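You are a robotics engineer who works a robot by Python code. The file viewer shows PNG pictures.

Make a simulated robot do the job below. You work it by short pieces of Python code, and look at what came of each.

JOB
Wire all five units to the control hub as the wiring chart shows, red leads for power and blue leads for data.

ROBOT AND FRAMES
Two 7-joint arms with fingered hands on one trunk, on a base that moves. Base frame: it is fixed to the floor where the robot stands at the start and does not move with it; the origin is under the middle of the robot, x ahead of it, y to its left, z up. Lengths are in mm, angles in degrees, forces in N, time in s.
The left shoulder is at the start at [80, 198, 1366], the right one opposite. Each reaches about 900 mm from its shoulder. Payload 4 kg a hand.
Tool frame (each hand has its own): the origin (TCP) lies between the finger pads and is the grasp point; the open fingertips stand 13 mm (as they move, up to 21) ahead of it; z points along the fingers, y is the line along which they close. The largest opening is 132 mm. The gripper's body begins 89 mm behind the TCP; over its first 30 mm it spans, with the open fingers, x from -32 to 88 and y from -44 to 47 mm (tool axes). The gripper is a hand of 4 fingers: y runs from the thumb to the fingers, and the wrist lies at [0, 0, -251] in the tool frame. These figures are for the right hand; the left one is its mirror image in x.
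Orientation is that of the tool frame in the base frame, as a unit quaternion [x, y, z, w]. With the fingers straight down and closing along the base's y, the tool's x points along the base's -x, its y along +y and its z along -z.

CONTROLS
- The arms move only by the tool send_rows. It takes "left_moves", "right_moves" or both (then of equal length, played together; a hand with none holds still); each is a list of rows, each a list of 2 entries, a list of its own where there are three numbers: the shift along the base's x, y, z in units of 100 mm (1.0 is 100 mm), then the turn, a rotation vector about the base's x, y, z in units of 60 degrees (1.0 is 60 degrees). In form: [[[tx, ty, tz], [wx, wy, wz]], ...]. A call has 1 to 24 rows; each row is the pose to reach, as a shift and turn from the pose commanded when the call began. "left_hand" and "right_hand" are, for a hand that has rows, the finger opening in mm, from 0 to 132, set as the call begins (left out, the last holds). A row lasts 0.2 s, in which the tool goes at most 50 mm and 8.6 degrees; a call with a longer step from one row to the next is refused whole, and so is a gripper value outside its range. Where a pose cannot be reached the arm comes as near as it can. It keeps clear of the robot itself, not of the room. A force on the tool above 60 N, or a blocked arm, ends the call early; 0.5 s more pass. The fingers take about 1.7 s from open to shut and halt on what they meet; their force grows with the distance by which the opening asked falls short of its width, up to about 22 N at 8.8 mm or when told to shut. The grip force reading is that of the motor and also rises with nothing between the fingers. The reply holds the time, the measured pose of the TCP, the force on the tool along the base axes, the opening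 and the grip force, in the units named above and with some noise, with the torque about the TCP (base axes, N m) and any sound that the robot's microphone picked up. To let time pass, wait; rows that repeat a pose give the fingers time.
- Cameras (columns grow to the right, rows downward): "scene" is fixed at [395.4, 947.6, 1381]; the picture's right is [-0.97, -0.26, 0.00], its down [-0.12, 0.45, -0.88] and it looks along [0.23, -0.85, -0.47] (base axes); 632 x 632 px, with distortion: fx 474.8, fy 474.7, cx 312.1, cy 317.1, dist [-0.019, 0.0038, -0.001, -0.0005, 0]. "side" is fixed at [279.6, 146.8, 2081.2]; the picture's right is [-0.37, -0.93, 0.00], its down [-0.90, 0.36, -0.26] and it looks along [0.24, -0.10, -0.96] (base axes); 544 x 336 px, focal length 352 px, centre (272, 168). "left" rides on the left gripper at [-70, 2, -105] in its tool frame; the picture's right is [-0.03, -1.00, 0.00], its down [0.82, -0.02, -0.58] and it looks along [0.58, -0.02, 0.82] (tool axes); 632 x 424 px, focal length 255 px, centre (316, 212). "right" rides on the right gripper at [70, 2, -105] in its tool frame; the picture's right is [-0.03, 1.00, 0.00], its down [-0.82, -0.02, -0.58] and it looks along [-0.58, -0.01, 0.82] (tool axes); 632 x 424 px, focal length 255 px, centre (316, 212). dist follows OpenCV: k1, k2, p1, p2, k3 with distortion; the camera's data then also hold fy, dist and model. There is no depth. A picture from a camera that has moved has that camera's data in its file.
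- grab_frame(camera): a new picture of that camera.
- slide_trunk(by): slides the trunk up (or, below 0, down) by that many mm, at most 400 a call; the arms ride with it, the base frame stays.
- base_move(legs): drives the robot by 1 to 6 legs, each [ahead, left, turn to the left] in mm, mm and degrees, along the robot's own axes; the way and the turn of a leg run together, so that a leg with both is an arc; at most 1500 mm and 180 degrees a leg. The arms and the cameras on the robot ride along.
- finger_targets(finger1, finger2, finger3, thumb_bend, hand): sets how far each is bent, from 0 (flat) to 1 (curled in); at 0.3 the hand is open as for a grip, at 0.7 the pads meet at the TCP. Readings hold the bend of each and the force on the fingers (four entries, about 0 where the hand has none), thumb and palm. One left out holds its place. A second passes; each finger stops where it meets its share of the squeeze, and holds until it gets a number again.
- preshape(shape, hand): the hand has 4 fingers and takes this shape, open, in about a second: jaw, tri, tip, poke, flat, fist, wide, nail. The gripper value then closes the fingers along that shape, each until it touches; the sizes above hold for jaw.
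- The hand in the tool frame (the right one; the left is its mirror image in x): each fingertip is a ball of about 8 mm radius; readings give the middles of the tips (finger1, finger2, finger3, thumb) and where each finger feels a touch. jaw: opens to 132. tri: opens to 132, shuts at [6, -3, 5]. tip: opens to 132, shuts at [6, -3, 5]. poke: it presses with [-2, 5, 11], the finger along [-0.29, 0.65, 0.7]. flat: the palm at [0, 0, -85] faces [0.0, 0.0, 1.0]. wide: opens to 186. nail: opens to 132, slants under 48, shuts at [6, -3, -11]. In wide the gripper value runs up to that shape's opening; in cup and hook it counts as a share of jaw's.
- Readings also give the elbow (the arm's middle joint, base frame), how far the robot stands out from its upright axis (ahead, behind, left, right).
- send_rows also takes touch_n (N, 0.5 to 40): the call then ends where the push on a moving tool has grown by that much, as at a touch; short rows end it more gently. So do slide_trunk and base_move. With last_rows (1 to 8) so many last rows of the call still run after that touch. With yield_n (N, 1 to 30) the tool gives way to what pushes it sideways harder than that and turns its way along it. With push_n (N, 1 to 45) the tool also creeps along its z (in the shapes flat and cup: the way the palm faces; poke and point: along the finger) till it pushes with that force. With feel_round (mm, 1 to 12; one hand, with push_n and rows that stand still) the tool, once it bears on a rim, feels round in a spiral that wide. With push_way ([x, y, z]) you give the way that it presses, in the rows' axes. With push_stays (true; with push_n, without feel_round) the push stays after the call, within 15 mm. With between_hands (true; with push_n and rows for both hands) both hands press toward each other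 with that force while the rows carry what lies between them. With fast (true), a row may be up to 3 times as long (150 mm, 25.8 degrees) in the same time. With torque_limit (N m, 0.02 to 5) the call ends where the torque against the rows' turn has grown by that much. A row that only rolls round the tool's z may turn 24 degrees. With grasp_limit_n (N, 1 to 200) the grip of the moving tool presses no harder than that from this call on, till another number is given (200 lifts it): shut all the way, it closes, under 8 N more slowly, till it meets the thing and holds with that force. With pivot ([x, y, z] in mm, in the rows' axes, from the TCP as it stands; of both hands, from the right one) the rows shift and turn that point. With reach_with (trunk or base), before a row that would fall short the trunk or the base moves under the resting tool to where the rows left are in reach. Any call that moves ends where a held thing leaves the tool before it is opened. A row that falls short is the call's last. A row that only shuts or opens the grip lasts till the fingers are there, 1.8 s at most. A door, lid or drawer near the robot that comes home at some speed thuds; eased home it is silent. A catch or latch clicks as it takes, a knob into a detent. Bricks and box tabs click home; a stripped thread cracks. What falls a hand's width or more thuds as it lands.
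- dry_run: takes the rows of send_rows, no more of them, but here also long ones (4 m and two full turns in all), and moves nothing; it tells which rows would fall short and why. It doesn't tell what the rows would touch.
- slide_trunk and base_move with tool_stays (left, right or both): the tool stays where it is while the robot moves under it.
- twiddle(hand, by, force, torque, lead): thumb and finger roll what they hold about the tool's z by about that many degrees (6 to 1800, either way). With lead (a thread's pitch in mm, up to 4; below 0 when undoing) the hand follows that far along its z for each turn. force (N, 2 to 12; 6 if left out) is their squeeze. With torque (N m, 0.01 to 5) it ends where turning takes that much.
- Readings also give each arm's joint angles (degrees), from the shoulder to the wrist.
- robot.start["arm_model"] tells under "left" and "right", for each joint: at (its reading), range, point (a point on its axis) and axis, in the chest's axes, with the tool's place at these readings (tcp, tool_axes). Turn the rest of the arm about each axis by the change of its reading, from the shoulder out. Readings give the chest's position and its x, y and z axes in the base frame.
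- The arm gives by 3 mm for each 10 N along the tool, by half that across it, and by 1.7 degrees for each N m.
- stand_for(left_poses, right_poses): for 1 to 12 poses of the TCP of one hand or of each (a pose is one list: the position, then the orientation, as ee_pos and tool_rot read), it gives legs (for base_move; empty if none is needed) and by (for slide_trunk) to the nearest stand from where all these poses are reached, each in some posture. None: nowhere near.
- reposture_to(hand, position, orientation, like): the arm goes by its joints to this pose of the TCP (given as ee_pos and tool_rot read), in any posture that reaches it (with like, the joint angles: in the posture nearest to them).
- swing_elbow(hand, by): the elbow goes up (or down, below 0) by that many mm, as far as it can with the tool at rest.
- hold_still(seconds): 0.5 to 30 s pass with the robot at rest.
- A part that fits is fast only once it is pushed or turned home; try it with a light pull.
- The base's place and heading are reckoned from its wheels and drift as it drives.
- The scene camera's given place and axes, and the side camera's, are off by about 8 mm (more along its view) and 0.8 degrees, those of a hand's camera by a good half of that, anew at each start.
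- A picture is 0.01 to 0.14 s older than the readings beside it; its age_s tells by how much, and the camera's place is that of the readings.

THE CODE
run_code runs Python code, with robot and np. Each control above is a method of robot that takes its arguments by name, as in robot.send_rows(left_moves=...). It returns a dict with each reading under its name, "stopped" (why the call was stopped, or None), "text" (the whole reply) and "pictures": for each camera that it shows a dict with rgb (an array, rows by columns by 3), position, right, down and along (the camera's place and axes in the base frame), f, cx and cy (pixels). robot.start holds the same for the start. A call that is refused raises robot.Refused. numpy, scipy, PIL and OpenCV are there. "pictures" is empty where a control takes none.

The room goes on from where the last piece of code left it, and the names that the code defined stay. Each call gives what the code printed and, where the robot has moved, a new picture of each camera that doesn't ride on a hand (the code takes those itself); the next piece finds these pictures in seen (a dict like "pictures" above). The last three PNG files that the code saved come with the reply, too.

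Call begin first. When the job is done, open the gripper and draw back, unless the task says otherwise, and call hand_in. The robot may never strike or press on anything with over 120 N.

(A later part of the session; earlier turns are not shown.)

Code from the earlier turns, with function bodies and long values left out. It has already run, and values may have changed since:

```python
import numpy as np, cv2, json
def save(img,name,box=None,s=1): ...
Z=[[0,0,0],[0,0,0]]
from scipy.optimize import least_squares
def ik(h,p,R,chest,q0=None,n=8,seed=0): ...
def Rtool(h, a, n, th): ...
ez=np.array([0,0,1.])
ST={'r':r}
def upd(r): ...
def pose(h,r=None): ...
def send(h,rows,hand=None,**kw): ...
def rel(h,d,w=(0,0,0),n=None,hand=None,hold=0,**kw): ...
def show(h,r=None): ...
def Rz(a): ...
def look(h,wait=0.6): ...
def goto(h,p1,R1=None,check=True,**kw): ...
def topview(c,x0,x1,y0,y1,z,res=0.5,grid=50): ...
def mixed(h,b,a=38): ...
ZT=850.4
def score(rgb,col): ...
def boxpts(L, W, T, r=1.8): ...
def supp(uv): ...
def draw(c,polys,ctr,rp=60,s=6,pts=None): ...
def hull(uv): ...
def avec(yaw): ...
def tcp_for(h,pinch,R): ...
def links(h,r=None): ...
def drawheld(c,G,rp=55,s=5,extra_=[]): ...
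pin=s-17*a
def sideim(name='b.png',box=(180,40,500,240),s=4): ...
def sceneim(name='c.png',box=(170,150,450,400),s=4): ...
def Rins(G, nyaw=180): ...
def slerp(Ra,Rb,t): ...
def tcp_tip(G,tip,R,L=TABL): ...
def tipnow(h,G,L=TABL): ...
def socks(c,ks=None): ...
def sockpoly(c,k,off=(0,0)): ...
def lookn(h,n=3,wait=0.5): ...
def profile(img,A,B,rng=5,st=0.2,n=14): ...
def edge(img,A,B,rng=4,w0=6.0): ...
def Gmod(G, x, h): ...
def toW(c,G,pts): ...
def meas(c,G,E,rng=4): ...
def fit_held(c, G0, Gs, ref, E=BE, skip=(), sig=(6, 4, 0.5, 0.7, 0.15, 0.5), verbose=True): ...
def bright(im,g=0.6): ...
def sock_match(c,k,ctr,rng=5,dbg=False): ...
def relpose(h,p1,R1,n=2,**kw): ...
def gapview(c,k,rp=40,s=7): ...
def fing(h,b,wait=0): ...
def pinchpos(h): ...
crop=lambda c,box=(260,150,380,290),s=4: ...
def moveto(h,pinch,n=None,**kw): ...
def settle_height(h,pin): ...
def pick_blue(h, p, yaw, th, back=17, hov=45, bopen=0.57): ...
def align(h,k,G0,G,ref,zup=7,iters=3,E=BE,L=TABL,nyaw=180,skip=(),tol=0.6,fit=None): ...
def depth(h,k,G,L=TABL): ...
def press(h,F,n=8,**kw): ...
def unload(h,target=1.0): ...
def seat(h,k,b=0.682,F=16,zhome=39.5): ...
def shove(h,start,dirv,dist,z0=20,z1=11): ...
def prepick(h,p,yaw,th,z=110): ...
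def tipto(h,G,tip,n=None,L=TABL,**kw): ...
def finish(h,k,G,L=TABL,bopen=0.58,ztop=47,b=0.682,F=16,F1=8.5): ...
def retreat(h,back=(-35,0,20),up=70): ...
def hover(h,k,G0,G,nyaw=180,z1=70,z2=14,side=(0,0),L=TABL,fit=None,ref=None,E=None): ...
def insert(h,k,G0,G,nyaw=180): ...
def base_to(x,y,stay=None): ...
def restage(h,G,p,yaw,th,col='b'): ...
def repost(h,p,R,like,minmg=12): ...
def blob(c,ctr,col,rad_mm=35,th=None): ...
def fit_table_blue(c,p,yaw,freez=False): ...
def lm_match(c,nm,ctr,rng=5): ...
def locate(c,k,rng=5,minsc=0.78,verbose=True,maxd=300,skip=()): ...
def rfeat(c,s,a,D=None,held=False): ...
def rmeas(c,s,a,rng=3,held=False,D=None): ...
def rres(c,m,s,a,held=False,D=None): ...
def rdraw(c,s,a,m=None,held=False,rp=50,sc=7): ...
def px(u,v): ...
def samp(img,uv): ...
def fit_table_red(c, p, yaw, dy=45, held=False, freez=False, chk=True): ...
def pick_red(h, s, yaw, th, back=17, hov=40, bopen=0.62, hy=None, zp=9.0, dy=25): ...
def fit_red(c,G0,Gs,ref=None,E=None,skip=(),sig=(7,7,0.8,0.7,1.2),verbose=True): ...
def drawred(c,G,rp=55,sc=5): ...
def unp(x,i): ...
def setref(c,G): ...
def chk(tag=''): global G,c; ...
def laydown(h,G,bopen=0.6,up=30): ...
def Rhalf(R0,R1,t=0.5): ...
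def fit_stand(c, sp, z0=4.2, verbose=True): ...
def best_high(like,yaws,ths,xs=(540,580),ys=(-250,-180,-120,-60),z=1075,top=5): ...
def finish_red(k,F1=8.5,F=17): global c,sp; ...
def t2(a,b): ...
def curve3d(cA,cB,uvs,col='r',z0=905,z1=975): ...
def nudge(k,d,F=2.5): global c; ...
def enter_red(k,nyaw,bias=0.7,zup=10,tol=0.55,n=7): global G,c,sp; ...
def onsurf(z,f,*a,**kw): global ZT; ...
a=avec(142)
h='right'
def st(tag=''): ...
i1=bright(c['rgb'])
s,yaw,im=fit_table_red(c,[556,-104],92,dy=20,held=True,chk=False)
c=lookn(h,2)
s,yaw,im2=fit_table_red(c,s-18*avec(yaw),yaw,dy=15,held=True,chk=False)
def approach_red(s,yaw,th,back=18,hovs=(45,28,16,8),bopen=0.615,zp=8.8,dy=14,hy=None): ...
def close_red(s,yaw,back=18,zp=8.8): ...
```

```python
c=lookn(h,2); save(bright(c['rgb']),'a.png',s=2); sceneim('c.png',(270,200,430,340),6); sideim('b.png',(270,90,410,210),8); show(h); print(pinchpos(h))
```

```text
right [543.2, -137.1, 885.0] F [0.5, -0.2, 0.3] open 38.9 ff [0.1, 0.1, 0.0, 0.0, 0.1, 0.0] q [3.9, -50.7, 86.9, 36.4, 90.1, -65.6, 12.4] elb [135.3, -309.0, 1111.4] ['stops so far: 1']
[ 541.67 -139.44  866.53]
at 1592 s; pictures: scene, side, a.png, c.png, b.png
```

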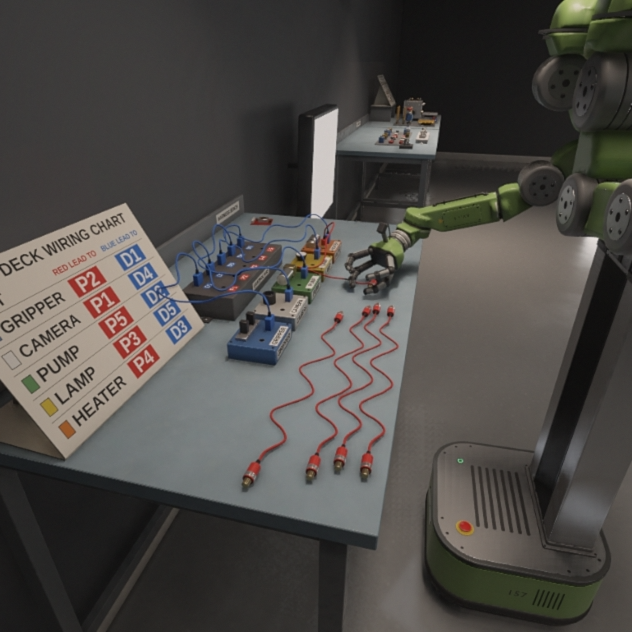

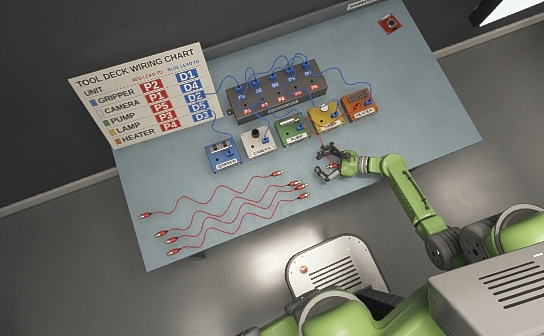

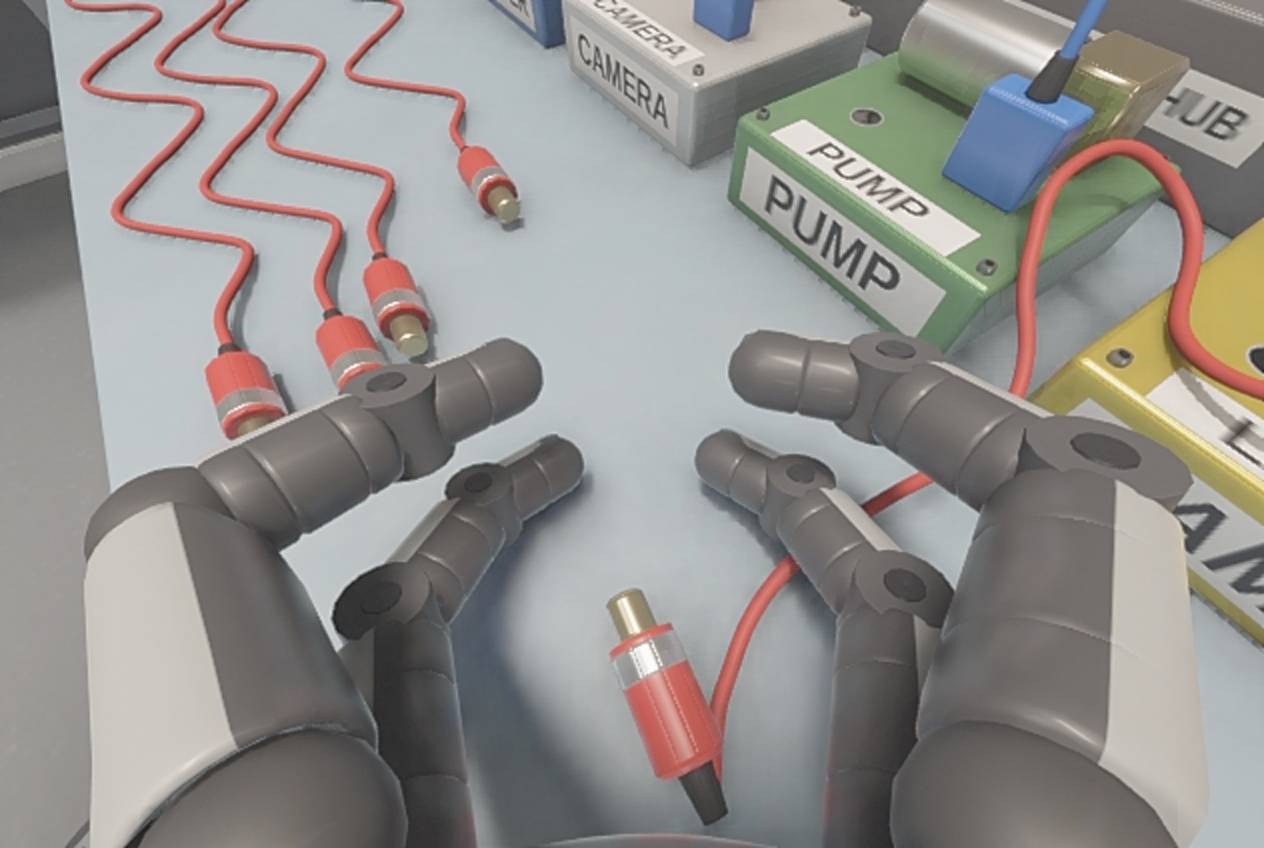

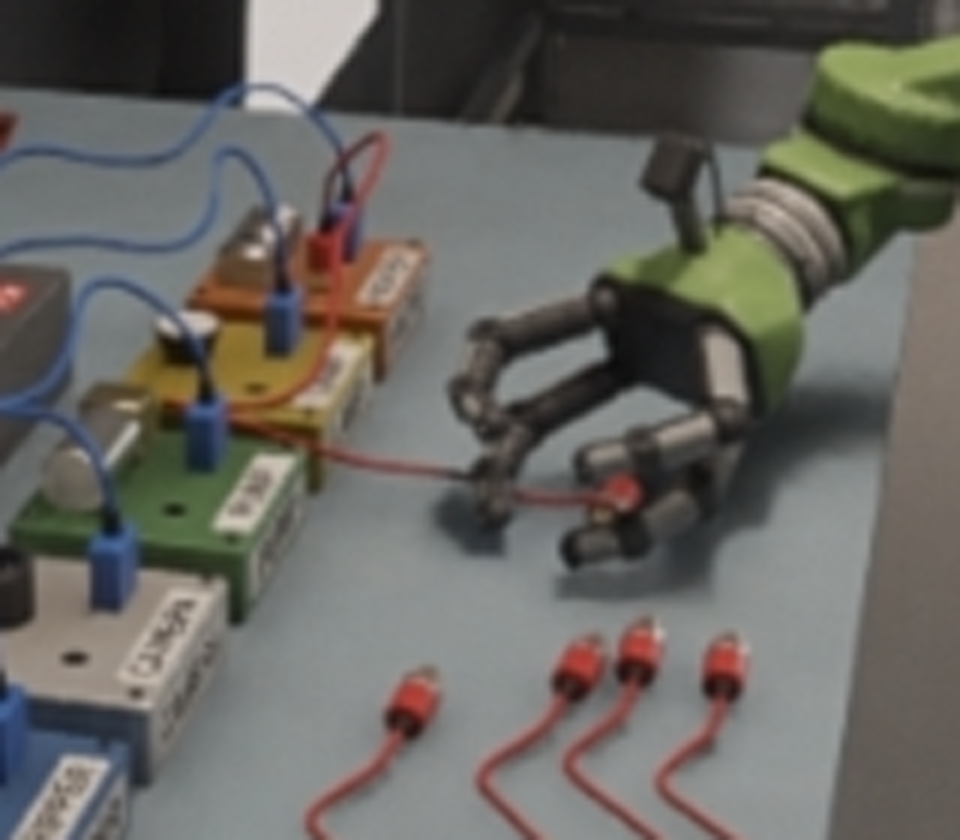

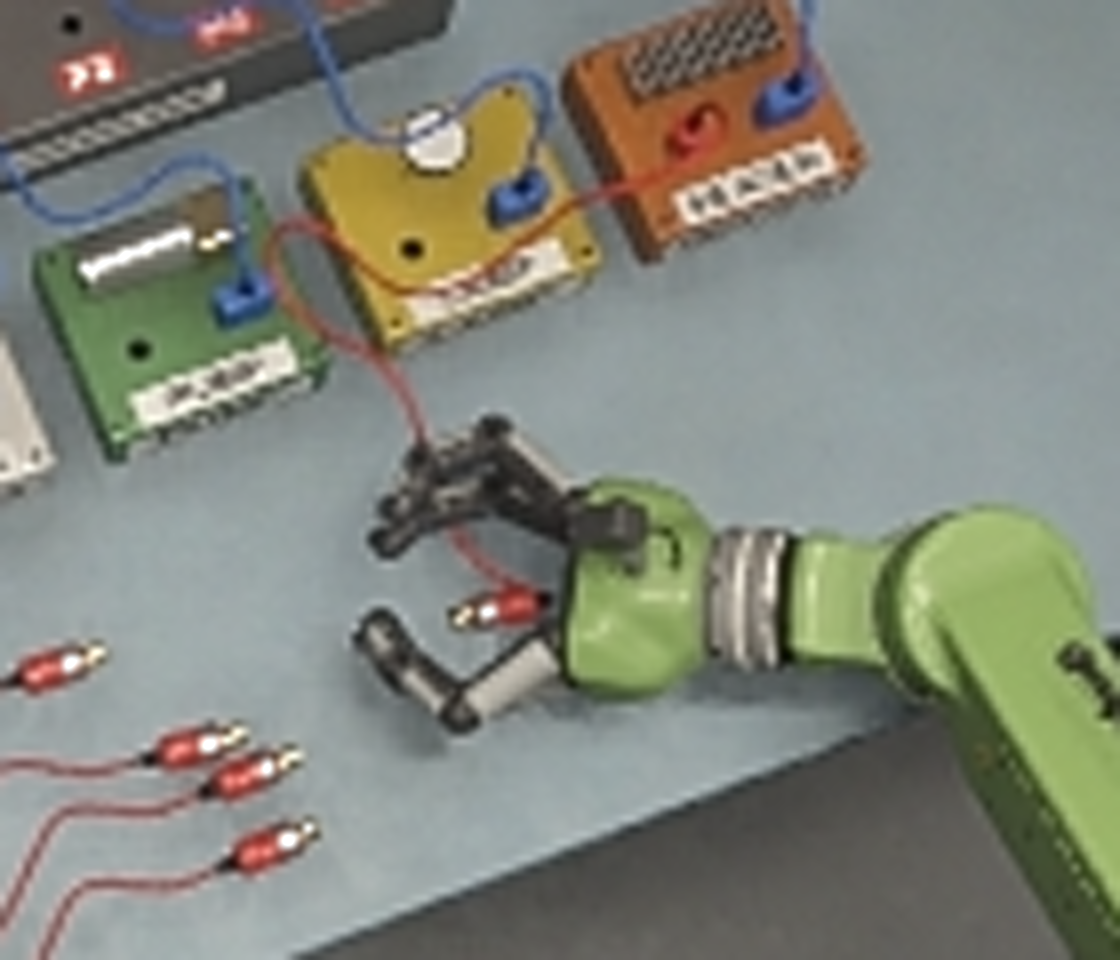

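```python
rel(h,[0,0,70],n=7); c1=lookn(h,2)
R=Rtool(h,avec(75),ez,35); goto(h,tcp_for(h,[530,-200,975],R),R); c2=lookn(h,2); show(h)
save(bright(c2['rgb']),'a.png',s=2); sceneim('c.png',(270,200,430,340),6)
```

```text
right [532.5, -188.4, 990.1] F [0.1, -0.5, -0.1] open 38.9 ff [0.0, 0.0, 0.0, 0.1, 0.0, 0.1] q [3.2, -38.8, 96.3, 49.0, 74.9, -119.1, 59.3] elb [192.3, -311.5, 1142.3] ['stops so far: 1']
at 1596 s; pictures: scene, side, a.png, c.png
```

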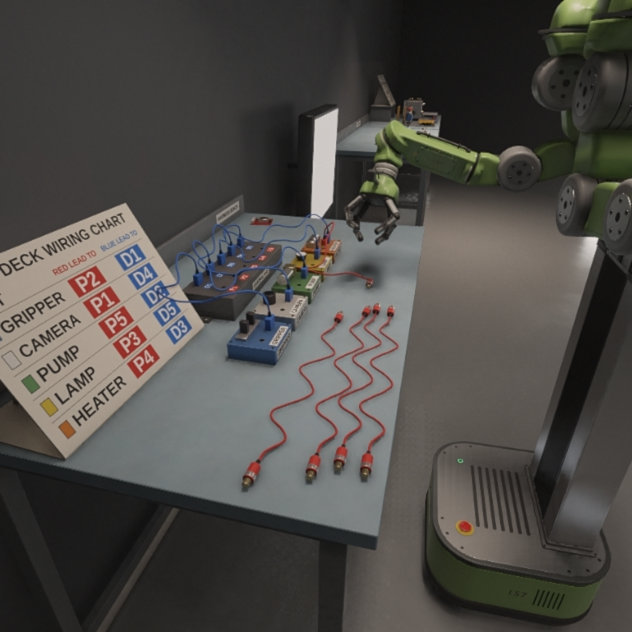

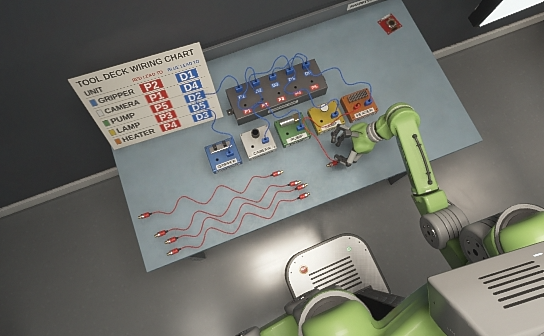

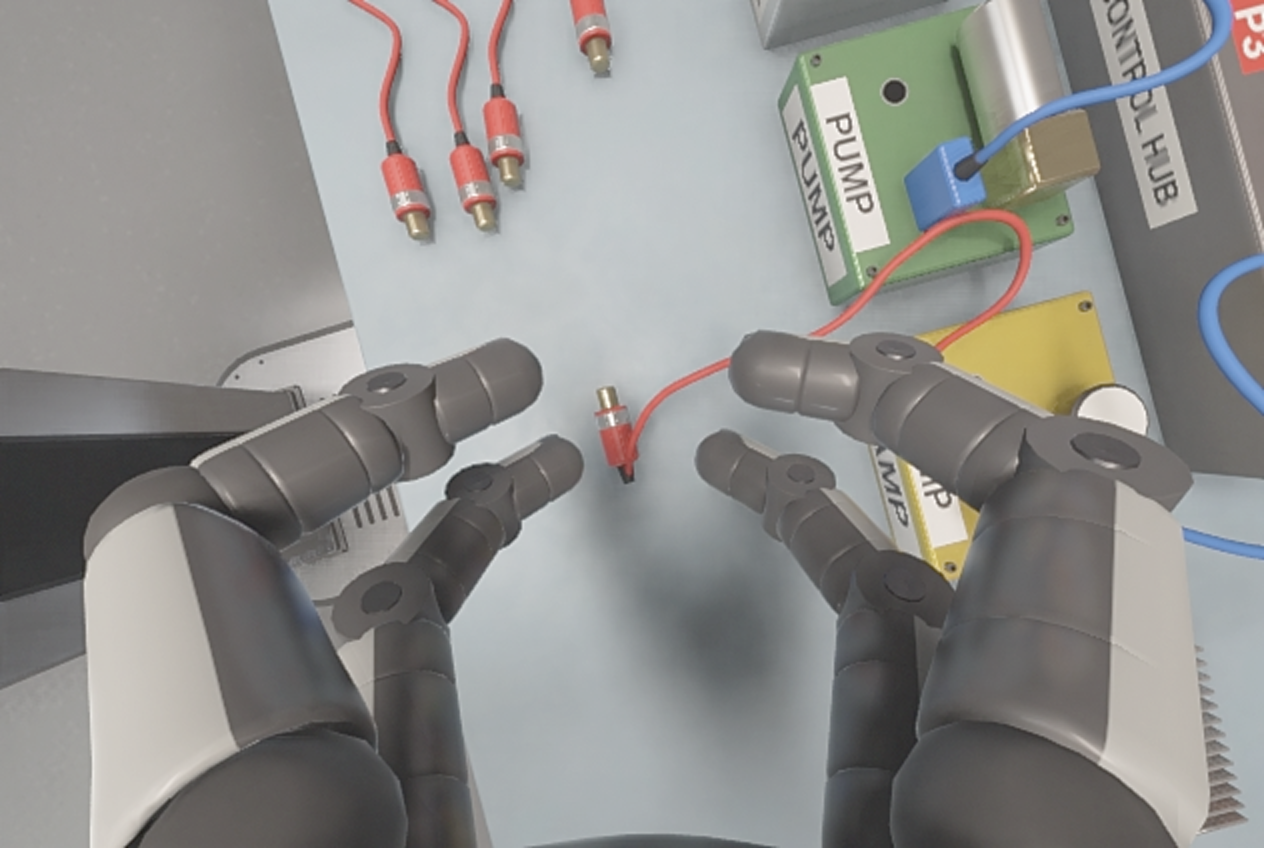

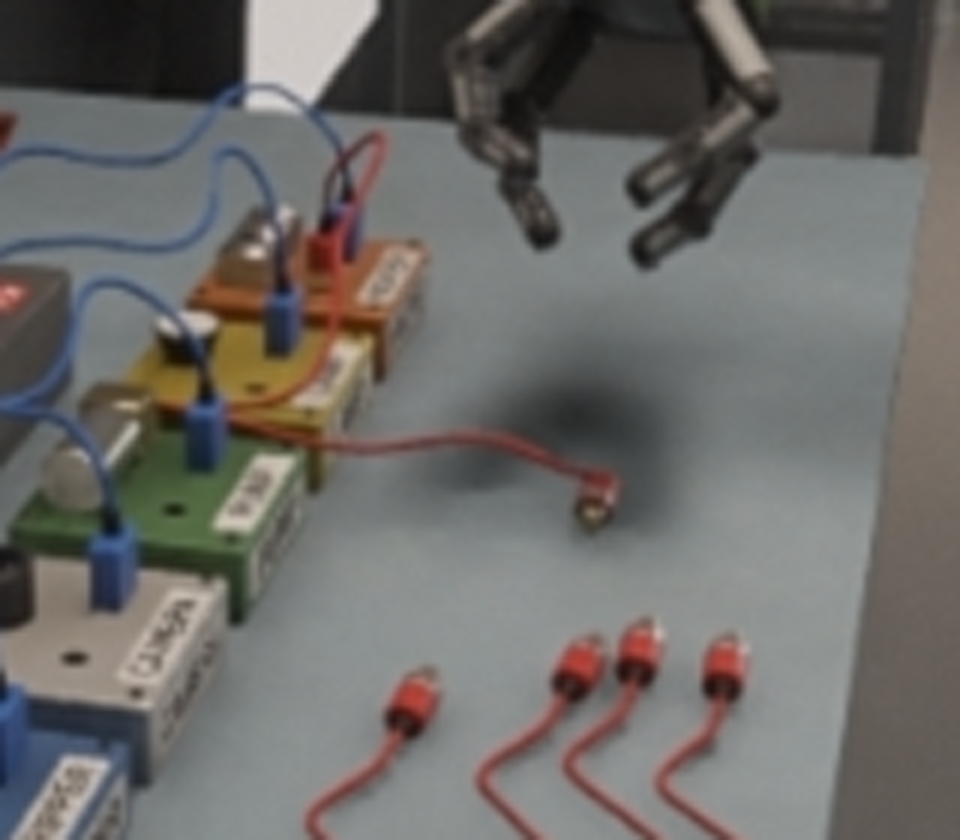

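```python
R=Rtool(h,avec(110),ez,8); goto(h,[560,-200,990],R)
upd(robot.preshape(shape='jaw',hand=h)); send(h,[Z]*6,hand=70)
R=Rtool(h,avec(178),ez,0); goto(h,[560,-205,960],R); c1=lookn(h,2); show(h)
goto(h,[560,-150,960],R); c2=lookn(h,2)
save(np.vstack([bright(c1['rgb']),bright(c2['rgb'])]),'a.png',s=2)
```

```text
right [559.3, -206.5, 959.5] F [1.0, 0.3, 0.1] open 70.6 ff [0.0, 0.0, 0.0, 0.0, 0.0, 0.0] q [-13.4, -9.4, 73.0, 49.2, 60.9, -148.3, -14.0] elb [271.7, -279.7, 1126.0] ['stops so far: 1']
at 1606 s; pictures: scene, side, a.png
```

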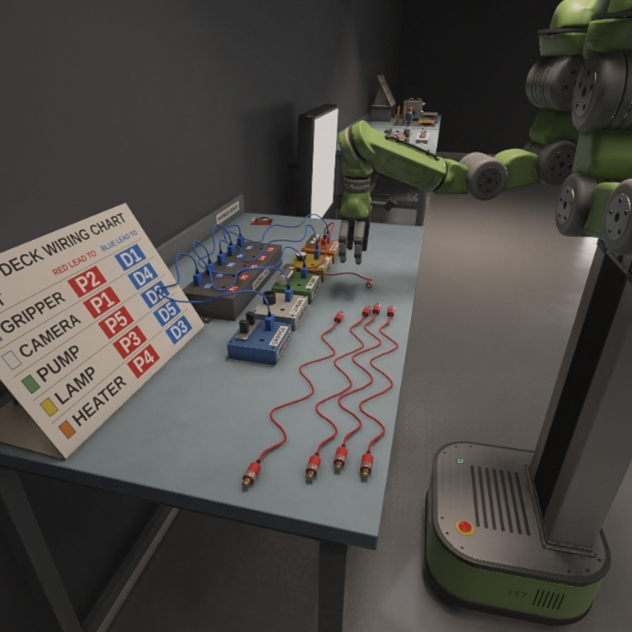

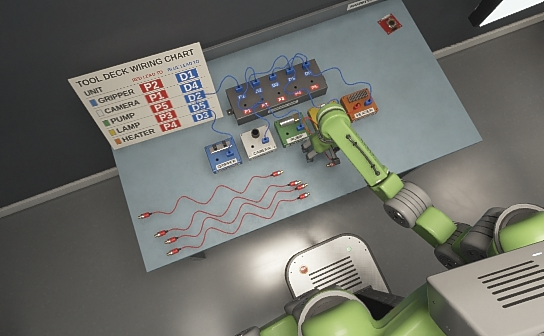

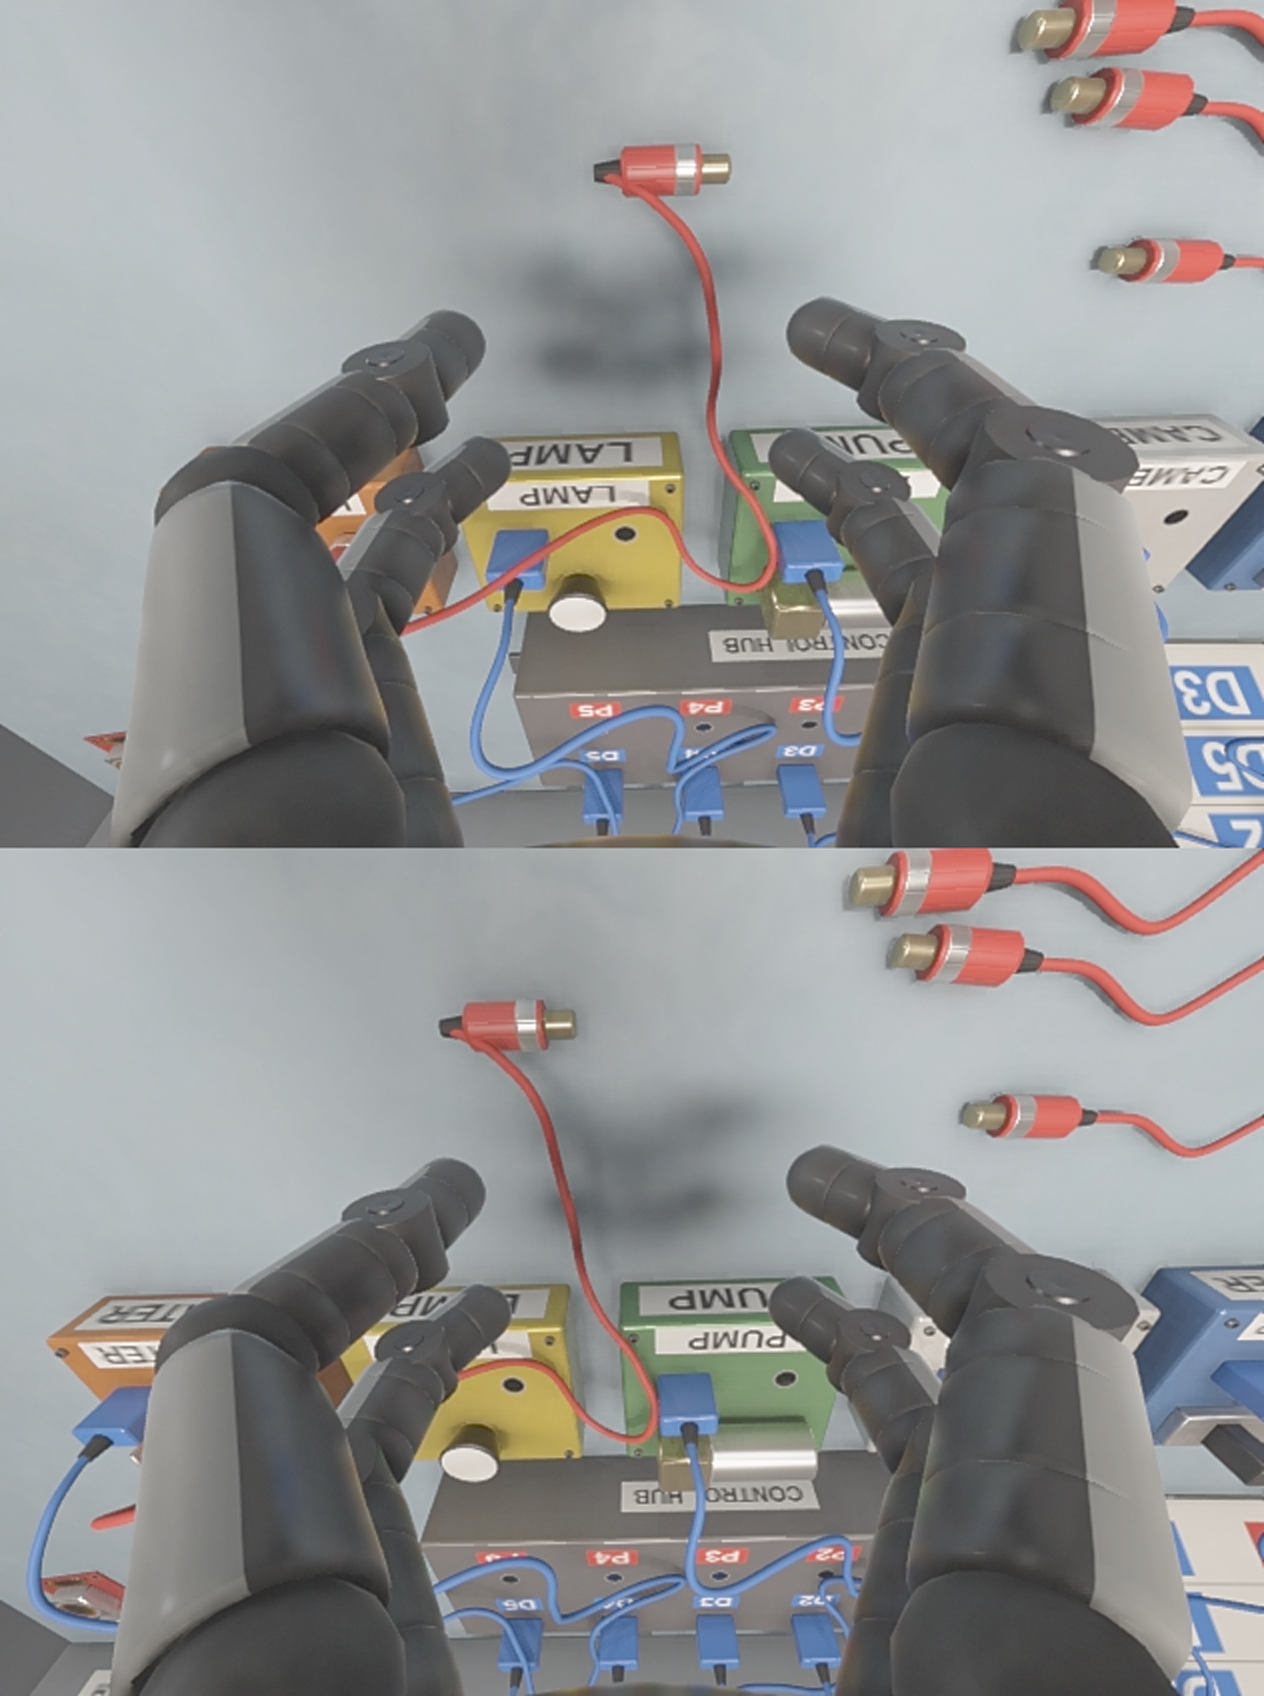

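```python
P_=curve3d(c1,c2,[(338,110),(349,125),(355,145),(357,165),(358,185),(356,205),(361,228)],z0=852,z1=910); print(P_.round(1))
s,yaw,im=fit_table_red(c1,[512,-190],88,dy=20,chk=False)
ch=np.array(ST['r']['chest position']); q0=np.array(ST['r']['right_joint angles'])
for p,yw in [((565,-170,885),178),((565,-300,880),120),((560,-400,865),80),((560,-450,865),60)]:
    print(p,yw,ik(h,np.array(p,float),Rtool(h,avec(yw),ez,0),ch,q0=q0,n=1)[0])
```

```text
[[ 536.5 -189.8  868.5    0.6]
 [ 545.6 -182.9  875.4    0.6]
 [ 558.2 -178.9  882.3    0.5]
 [ 572.6 -176.9  885.5    0.5]
 [ 590.7 -175.5  883.8    0.5]
 [ 614.2 -176.1  877.2    0.5]
 [ 638.8 -170.7  879.     0.5]]
red [ 521.87 -180.1   858.4 ] yaw 88.0 med 0.06 bad 1
(565, -170, 885) 178 (np.float64(0.0), 23, array([ -18.,   -8.,   72.,   35.,   42., -123.,  -28.]))
(565, -300, 880) 120 (np.float64(0.0), 22, array([  -1.,  -14.,   73.,   40.,   43., -124.,   14.]))
(560, -400, 865) 80 (np.float64(0.0), 23, array([  12.,  -12.,   72.,   38.,   41., -120.,   39.]))
(560, -450, 865) 60 (np.float64(0.0), 25, array([  19.,   -9.,   70.,   35.,   40., -119.,   51.]))
at 1606 s; pictures: none, as the robot has not moved
```

```python
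send(h,[Z]*5,hand=100); r=upd(robot.hold_still(seconds=0.5)); ft=np.array(r[h+'_fingertips']); print(ft)
R=Rtool(h,avec(178),ez,0); w=(R@ft.T).T; print(w.round(1))
i_=int(np.argmax(w[:,0]+w[:,1])); TB=ft[i_]; print(i_,TB)
hg=s-38*avec(yaw); print('hinge',hg)
def pp(ang,rad=48,z=9.5): return np.r_[(hg+rad*avec(ang))[:2],ZT+z]
goto(h,pp(66,52,70)-R@TB,R); c=lookn(h,2); i1=bright(c['rgb'])
r=goto(h,pp(66,52,10)-R@TB,R,step=10,touch_n=2); st()
c=lookn(h,2); save(np.vstack([i1,bright(c['rgb'])]),'a.png',s=1.5)
```

```text
[[ 18.3  58.6   6.1]
 [-18.   57.4   5.5]
 [-18.1 -57.8   6.3]
 [ 17.9 -56.9   6.2]]
[[-16.2  59.2  -6.1]
 [ 20.   56.7  -5.5]
 [ 16.1 -58.4  -6.3]
 [-19.9 -56.2  -6.2]]
1 [-18.   57.4   5.5]
hinge [ 520.54 -218.08  858.4 ]
 [ 522. -229.  865.] ff [0.0, 0.0, 0.0, 0.1] F None None
at 1613 s; pictures: scene, side, a.png
```

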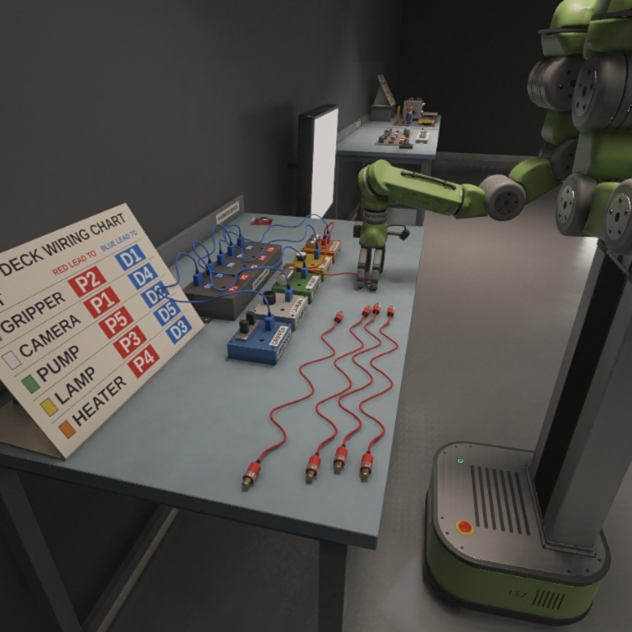

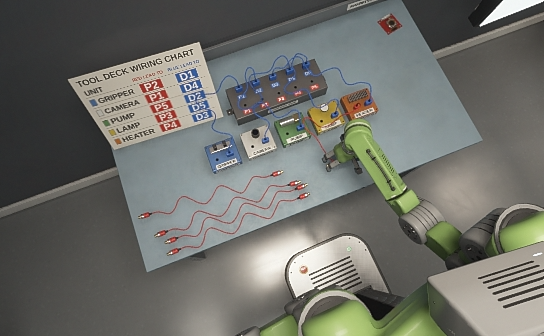

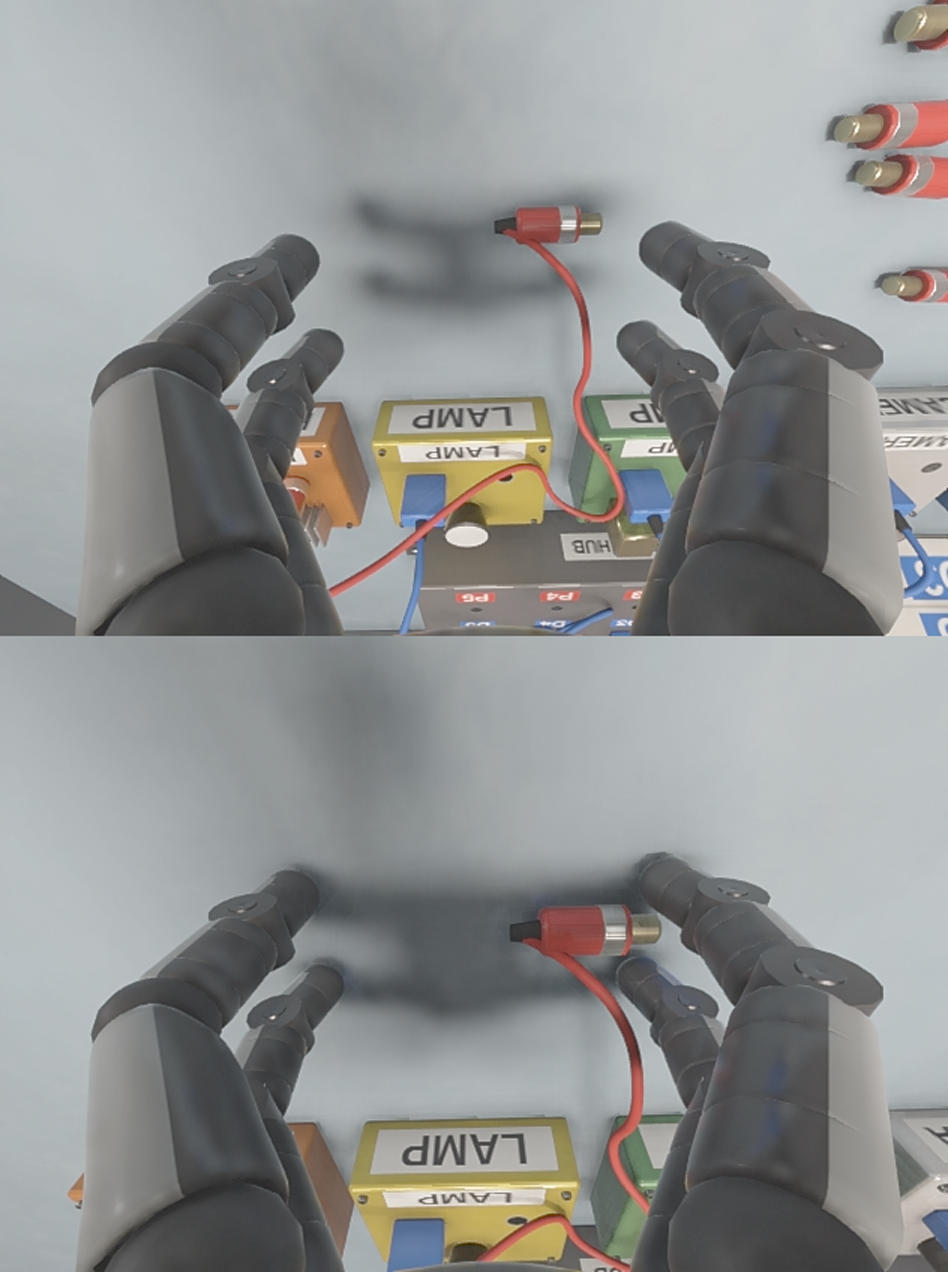

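```python
ims=[]
for ang in (75,90,105,120):
    goto(h,pp(ang,44,10)-R@TB,R,step=6)
    if ang in (90,120): c=lookn(h,1); ims.append(bright(c['rgb']))
save(np.vstack(ims),'a.png',s=1.5)
```

```text
at 1619 s; pictures: scene, side, a.png
```

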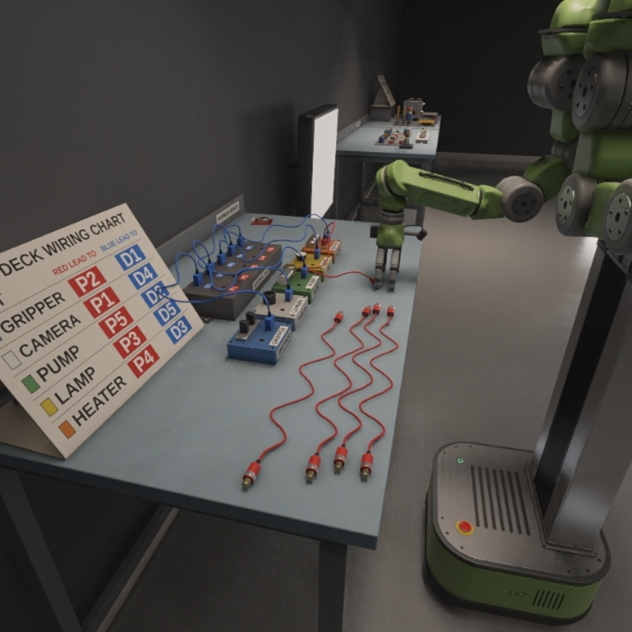

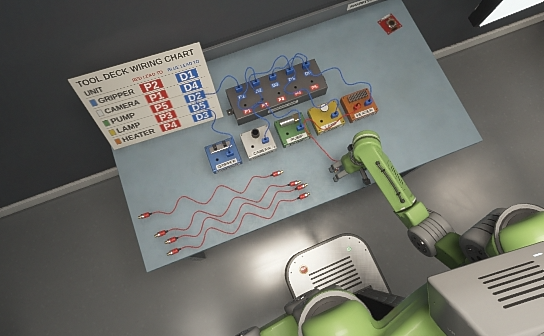

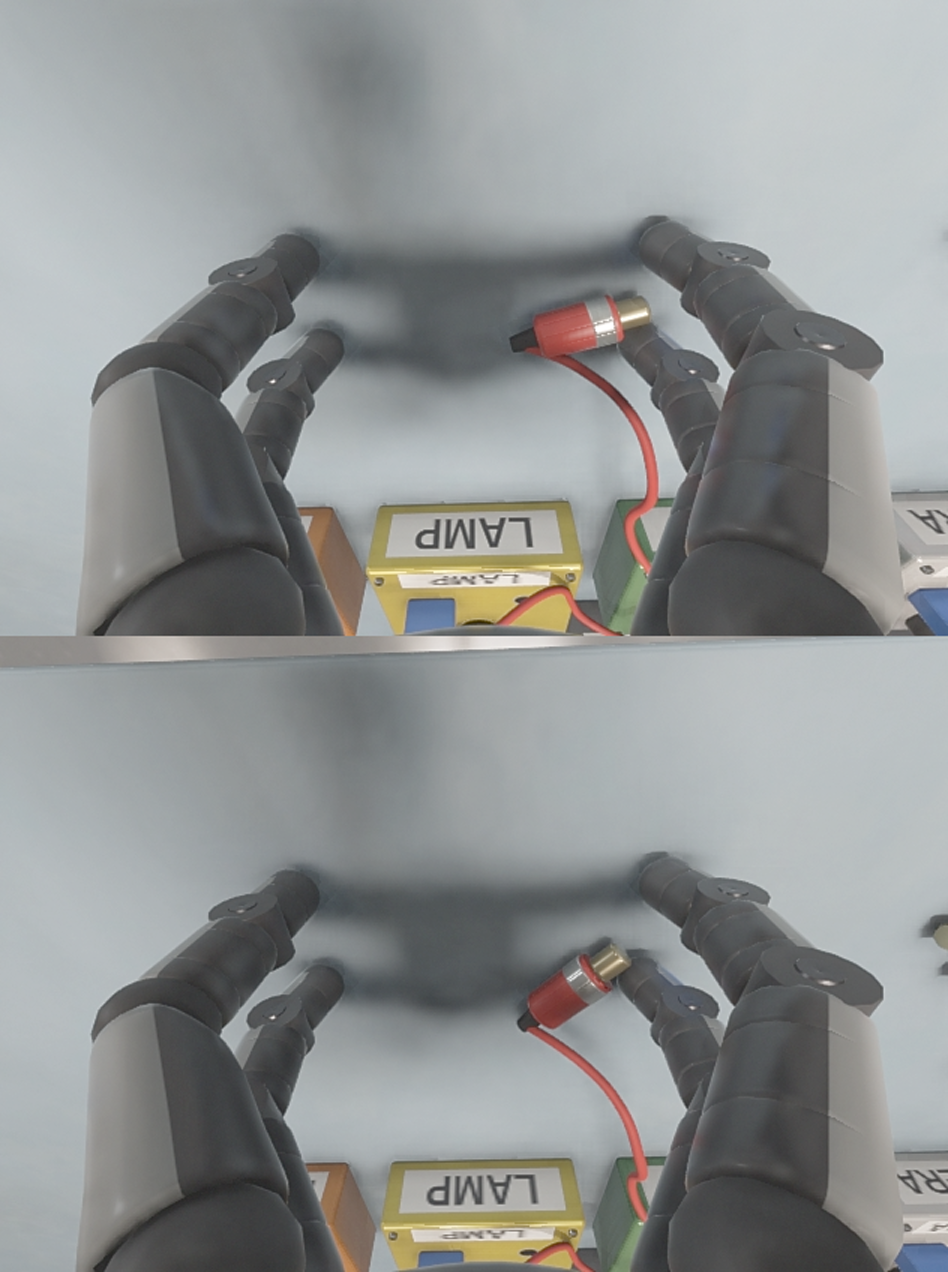

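```python
for ang in (135,150,162):
    goto(h,pp(ang,44,10)-R@TB,R,step=6)
c=lookn(h,1); i1=bright(c['rgb'])
rel(h,[0,6,0]); rel(h,[0,20,60],n=6)
c=lookn(h,2); save(np.vstack([i1,bright(c['rgb'])]),'a.png',s=1.5)
print(mixed(h,0.61)); show(h)
```

```text
[[17.9, 27.4, -11.0], [-18.4, 19.2, 2.0], [-18.3, -18.4, 2.4], [18.0, -26.5, -11.2]]
right [458.7, -235.9, 927.1] F [0.2, 0.6, 0.0] open 38.4 ff [0.0, 0.0, 0.0, 0.0, 0.0, 0.0] q [-12.7, -39.0, 81.4, 68.6, 57.4, -144.6, -17.8] elb [169.6, -302.8, 1104.7] ['stops so far: 1']
at 1631 s; pictures: scene, side, a.png
```

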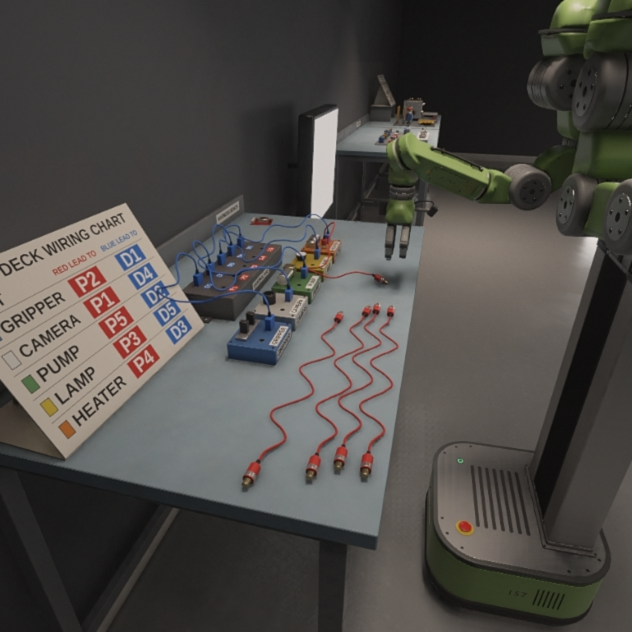

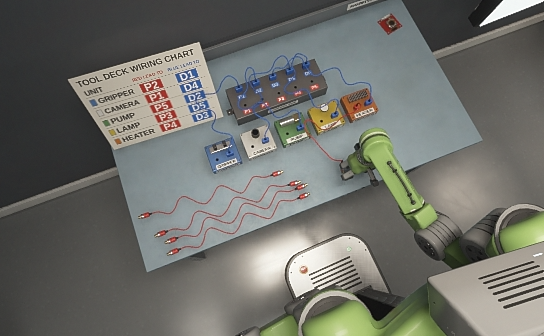

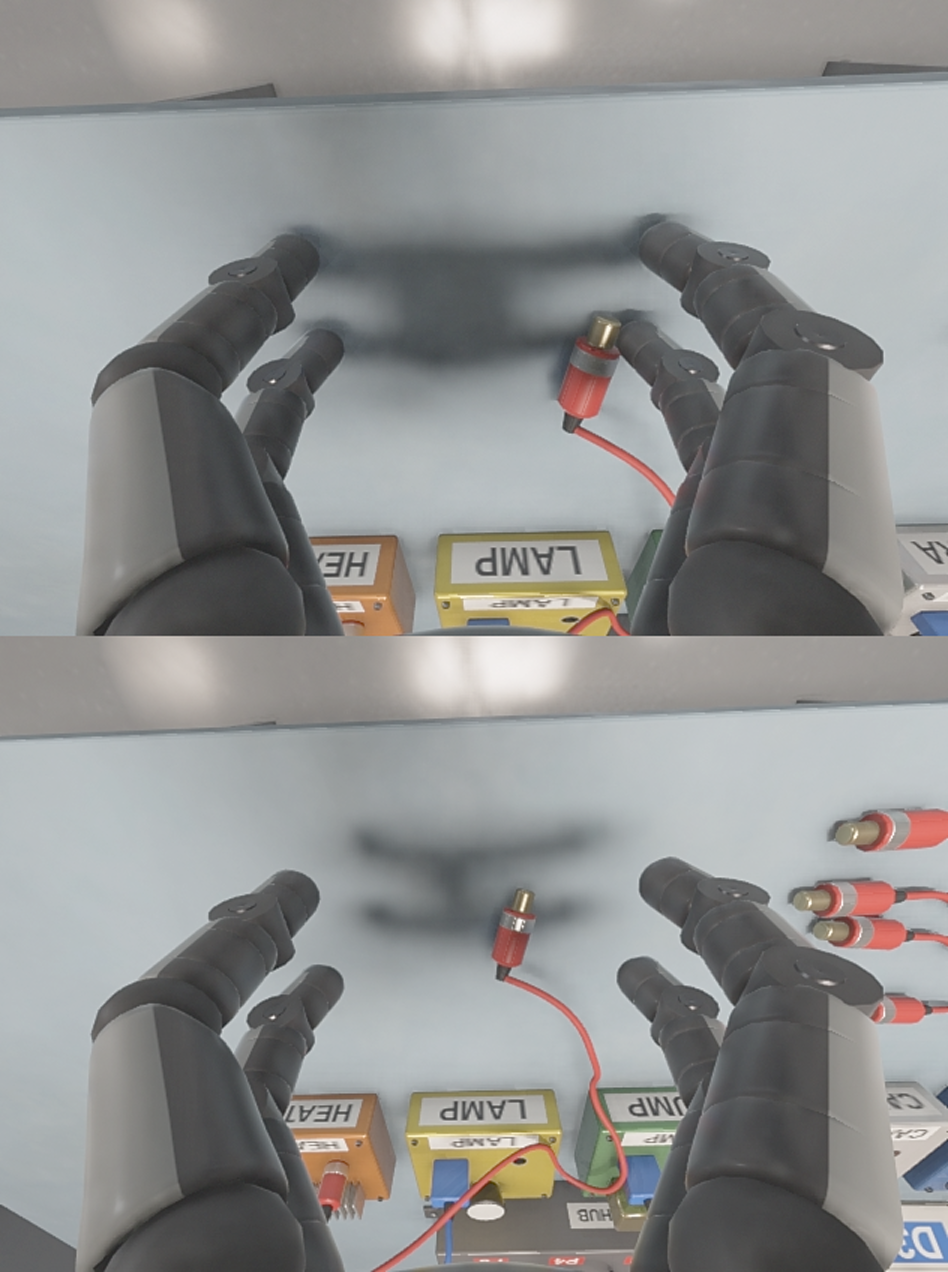

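```python
R=Rtool(h,avec(160),ez,35); goto(h,tcp_for(h,[500,-211,ZT+55],R),R); c=lookn(h,2)
s,yaw,im=fit_table_red(c,[502,-210],160,dy=20,held=True)
a=avec(yaw); R=Rtool(h,a,ez,35); pin=np.r_[s[:2],ZT+10.3]-18*a
goto(h,tcp_for(h,pin+[0,0,14],R),R,step=12); c=lookn(h,2); s,yaw,im=fit_table_red(c,s-18*a,yaw,dy=10,held=True)
a=avec(yaw); pin=np.r_[s[:2],ZT+10.0]-18*a; settle_height(h,pin)
c=lookn(h,2); s,yaw,im2=fit_table_red(c,s-18*a,yaw,dy=10,held=True); save(np.hstack([im,im2]),'b.png'); save(bright(c['rgb']),'a.png',s=1.5)
```

```text
red [ 482.03 -212.92  858.4 ] yaw 157.4 med 0.58 bad 7
Traceback (most recent call last):
  File "code211", line 2, in <module>
    s,yaw,im=fit_table_red(c,[502,-210],160,dy=20,held=True)
             ~~~~~~~~~~~~~^^^^^^^^^^^^^^^^^^^^^^^^^^^^^^^^^^
  File "code120", line 19, in fit_table_red
    if chk and (np.median(e)>0.35 or (e>0.7).sum()>5): save(im,'a.png'); raise RuntimeError('bad fit')
                                                                         ^^^^^^^^^^^^^^^^^^^^^^^^^^^^^
RuntimeError: bad fit
at 1634 s; pictures: scene, side, a.png
```

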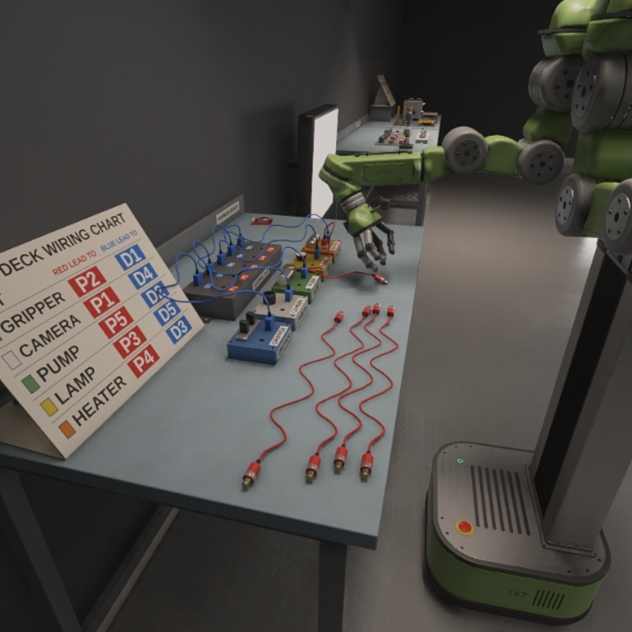

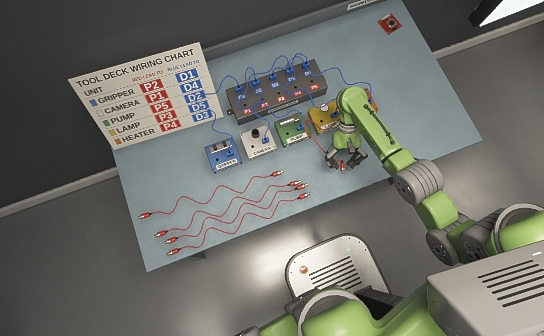

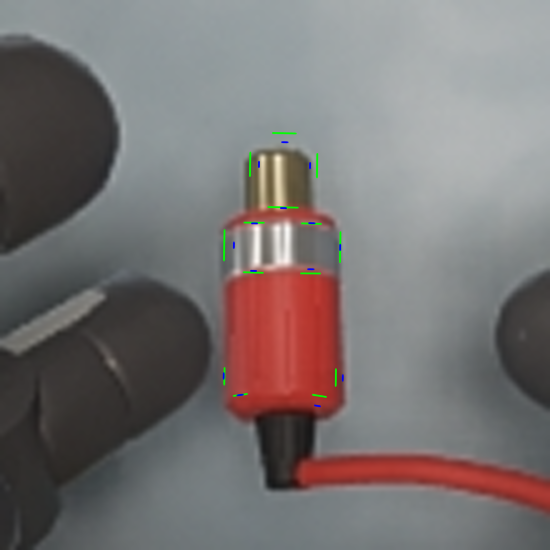

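```python
def fit_table2(c,s0,yaw0,held=True,chk=True,da=(-6,-4,-2,0,2,4,6),dl=(0,),dyaw=(-5,0,5)):
    best=None
    for d in da:
      for l in dl:
        for dy in dyaw:
            a=avec(yaw0); x=np.r_[(np.array(s0)+d*a+l*np.cross(ez,a)+18*(avec(yaw0+dy)-a))[:2],yaw0+dy]
            for it in range(3):
                ms=rmeas(c,np.r_[x[:2],ZT+8],avec(x[2]),rng=3.5 if it<1 else 2,held=held)
                f=lambda x: np.array(list(rres(c,ms,np.r_[x[:2],ZT+8],avec(x[2]),held).values()))/0.25
                o=least_squares(f,x,loss='cauchy',f_scale=1.5); x=o.x
            e=np.abs(o.fun)*0.25; sc=np.minimum(e,0.8).mean()
            if best is None or sc<best[0]: best=(sc,x,ms,e)
    sc,x,ms,e=best; s=np.r_[x[:2],ZT+8]; im=rdraw(c,s,avec(x[2]),ms,held,55,5)
    print('red',s.round(1),'yaw',round(x[2],1),'score',round(sc,2),'bad',int((e>0.7).sum()))
    if chk and sc>0.38: save(im,'a.png'); raise RuntimeError('bad fit')
    return s,x[2],im
s,yaw,im=fit_table2(c,[484,-213.5,ZT+8],159); save(im,'a.png')
```

```text
red [ 481.3 -213.4  858.4] yaw 161.1 score 0.36 bad 4
at 1634 s; pictures: a.png
```

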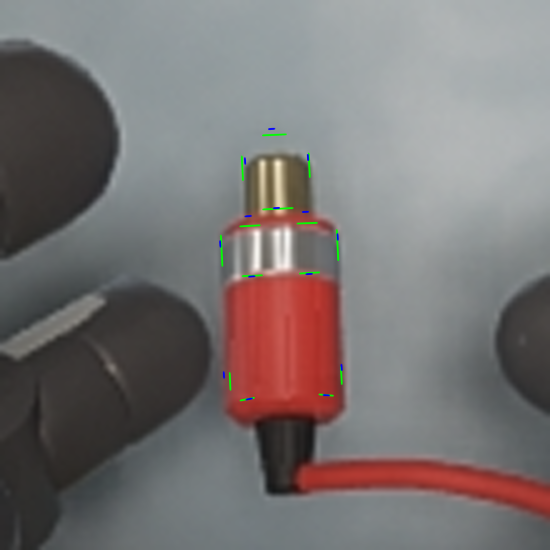

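```python
def apit(yaw,pit): return avec(yaw)*np.cos(np.radians(pit))-ez*np.sin(np.radians(pit))
def fit_table3(c,s0,yaw0,held=True,chk=True,da=(-4,-2,0,2,4),pits=(0,16),dyaw=(-4,0,4)):
    best=None
    for pit in pits:
      for d in da:
        for dy in dyaw:
            a=avec(yaw0); x=np.r_[(np.array(s0)+d*a+18*(avec(yaw0+dy)-a))[:2],yaw0+dy]; z=ZT+8*np.cos(np.radians(pit))
            for it in range(3):
                ms=rmeas(c,np.r_[x[:2],z],apit(x[2],pit),rng=3.5 if it<1 else 2,held=held)
                f=lambda x: np.array(list(rres(c,ms,np.r_[x[:2],z],apit(x[2],pit),held).values()))/0.25
                o=least_squares(f,x,loss='cauchy',f_scale=1.5); x=o.x
            e=np.abs(o.fun)*0.25; sc=np.minimum(e,0.8).mean()
            if best is None or sc<best[0]: best=(sc,x,ms,e,pit,z)
    sc,x,ms,e,pit,z=best; s=np.r_[x[:2],z]; im=rdraw(c,s,apit(x[2],pit),ms,held,55,5)
    print('red',s.round(1),'yaw',round(x[2],1),'pitch',pit,'score',round(sc,2),'bad',int((e>0.7).sum()))
    if chk and sc>0.38: save(im,'a.png'); raise RuntimeError('bad fit')
    return s,x[2],pit,im
s,yaw,pit,im=fit_table3(c,[484,-213.5,ZT+8],161,pits=(0,8,16))
R=Rtool(h,avec(yaw),ez,35); pin=s-18*apit(yaw,pit)
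goto(h,tcp_for(h,pin+[0,0,14],R),R,step=12); c=lookn(h,2); s,yaw,pit,im2=fit_table3(c,s,yaw,pits=(0,8,16),chk=False)
save(np.hstack([im,im2]),'b.png'); save(bright(c['rgb']),'a.png',s=1.5); sceneim('c.png',(320,230,420,310),8)
```

```text
red [ 483.8 -214.2  858.1] yaw 161.3 pitch 16 score 0.24 bad 3
red [ 484.  -214.1  858.1] yaw 160.1 pitch 16 score 0.21 bad 2
at 1635 s; pictures: scene, side, b.png, a.png, c.png
```

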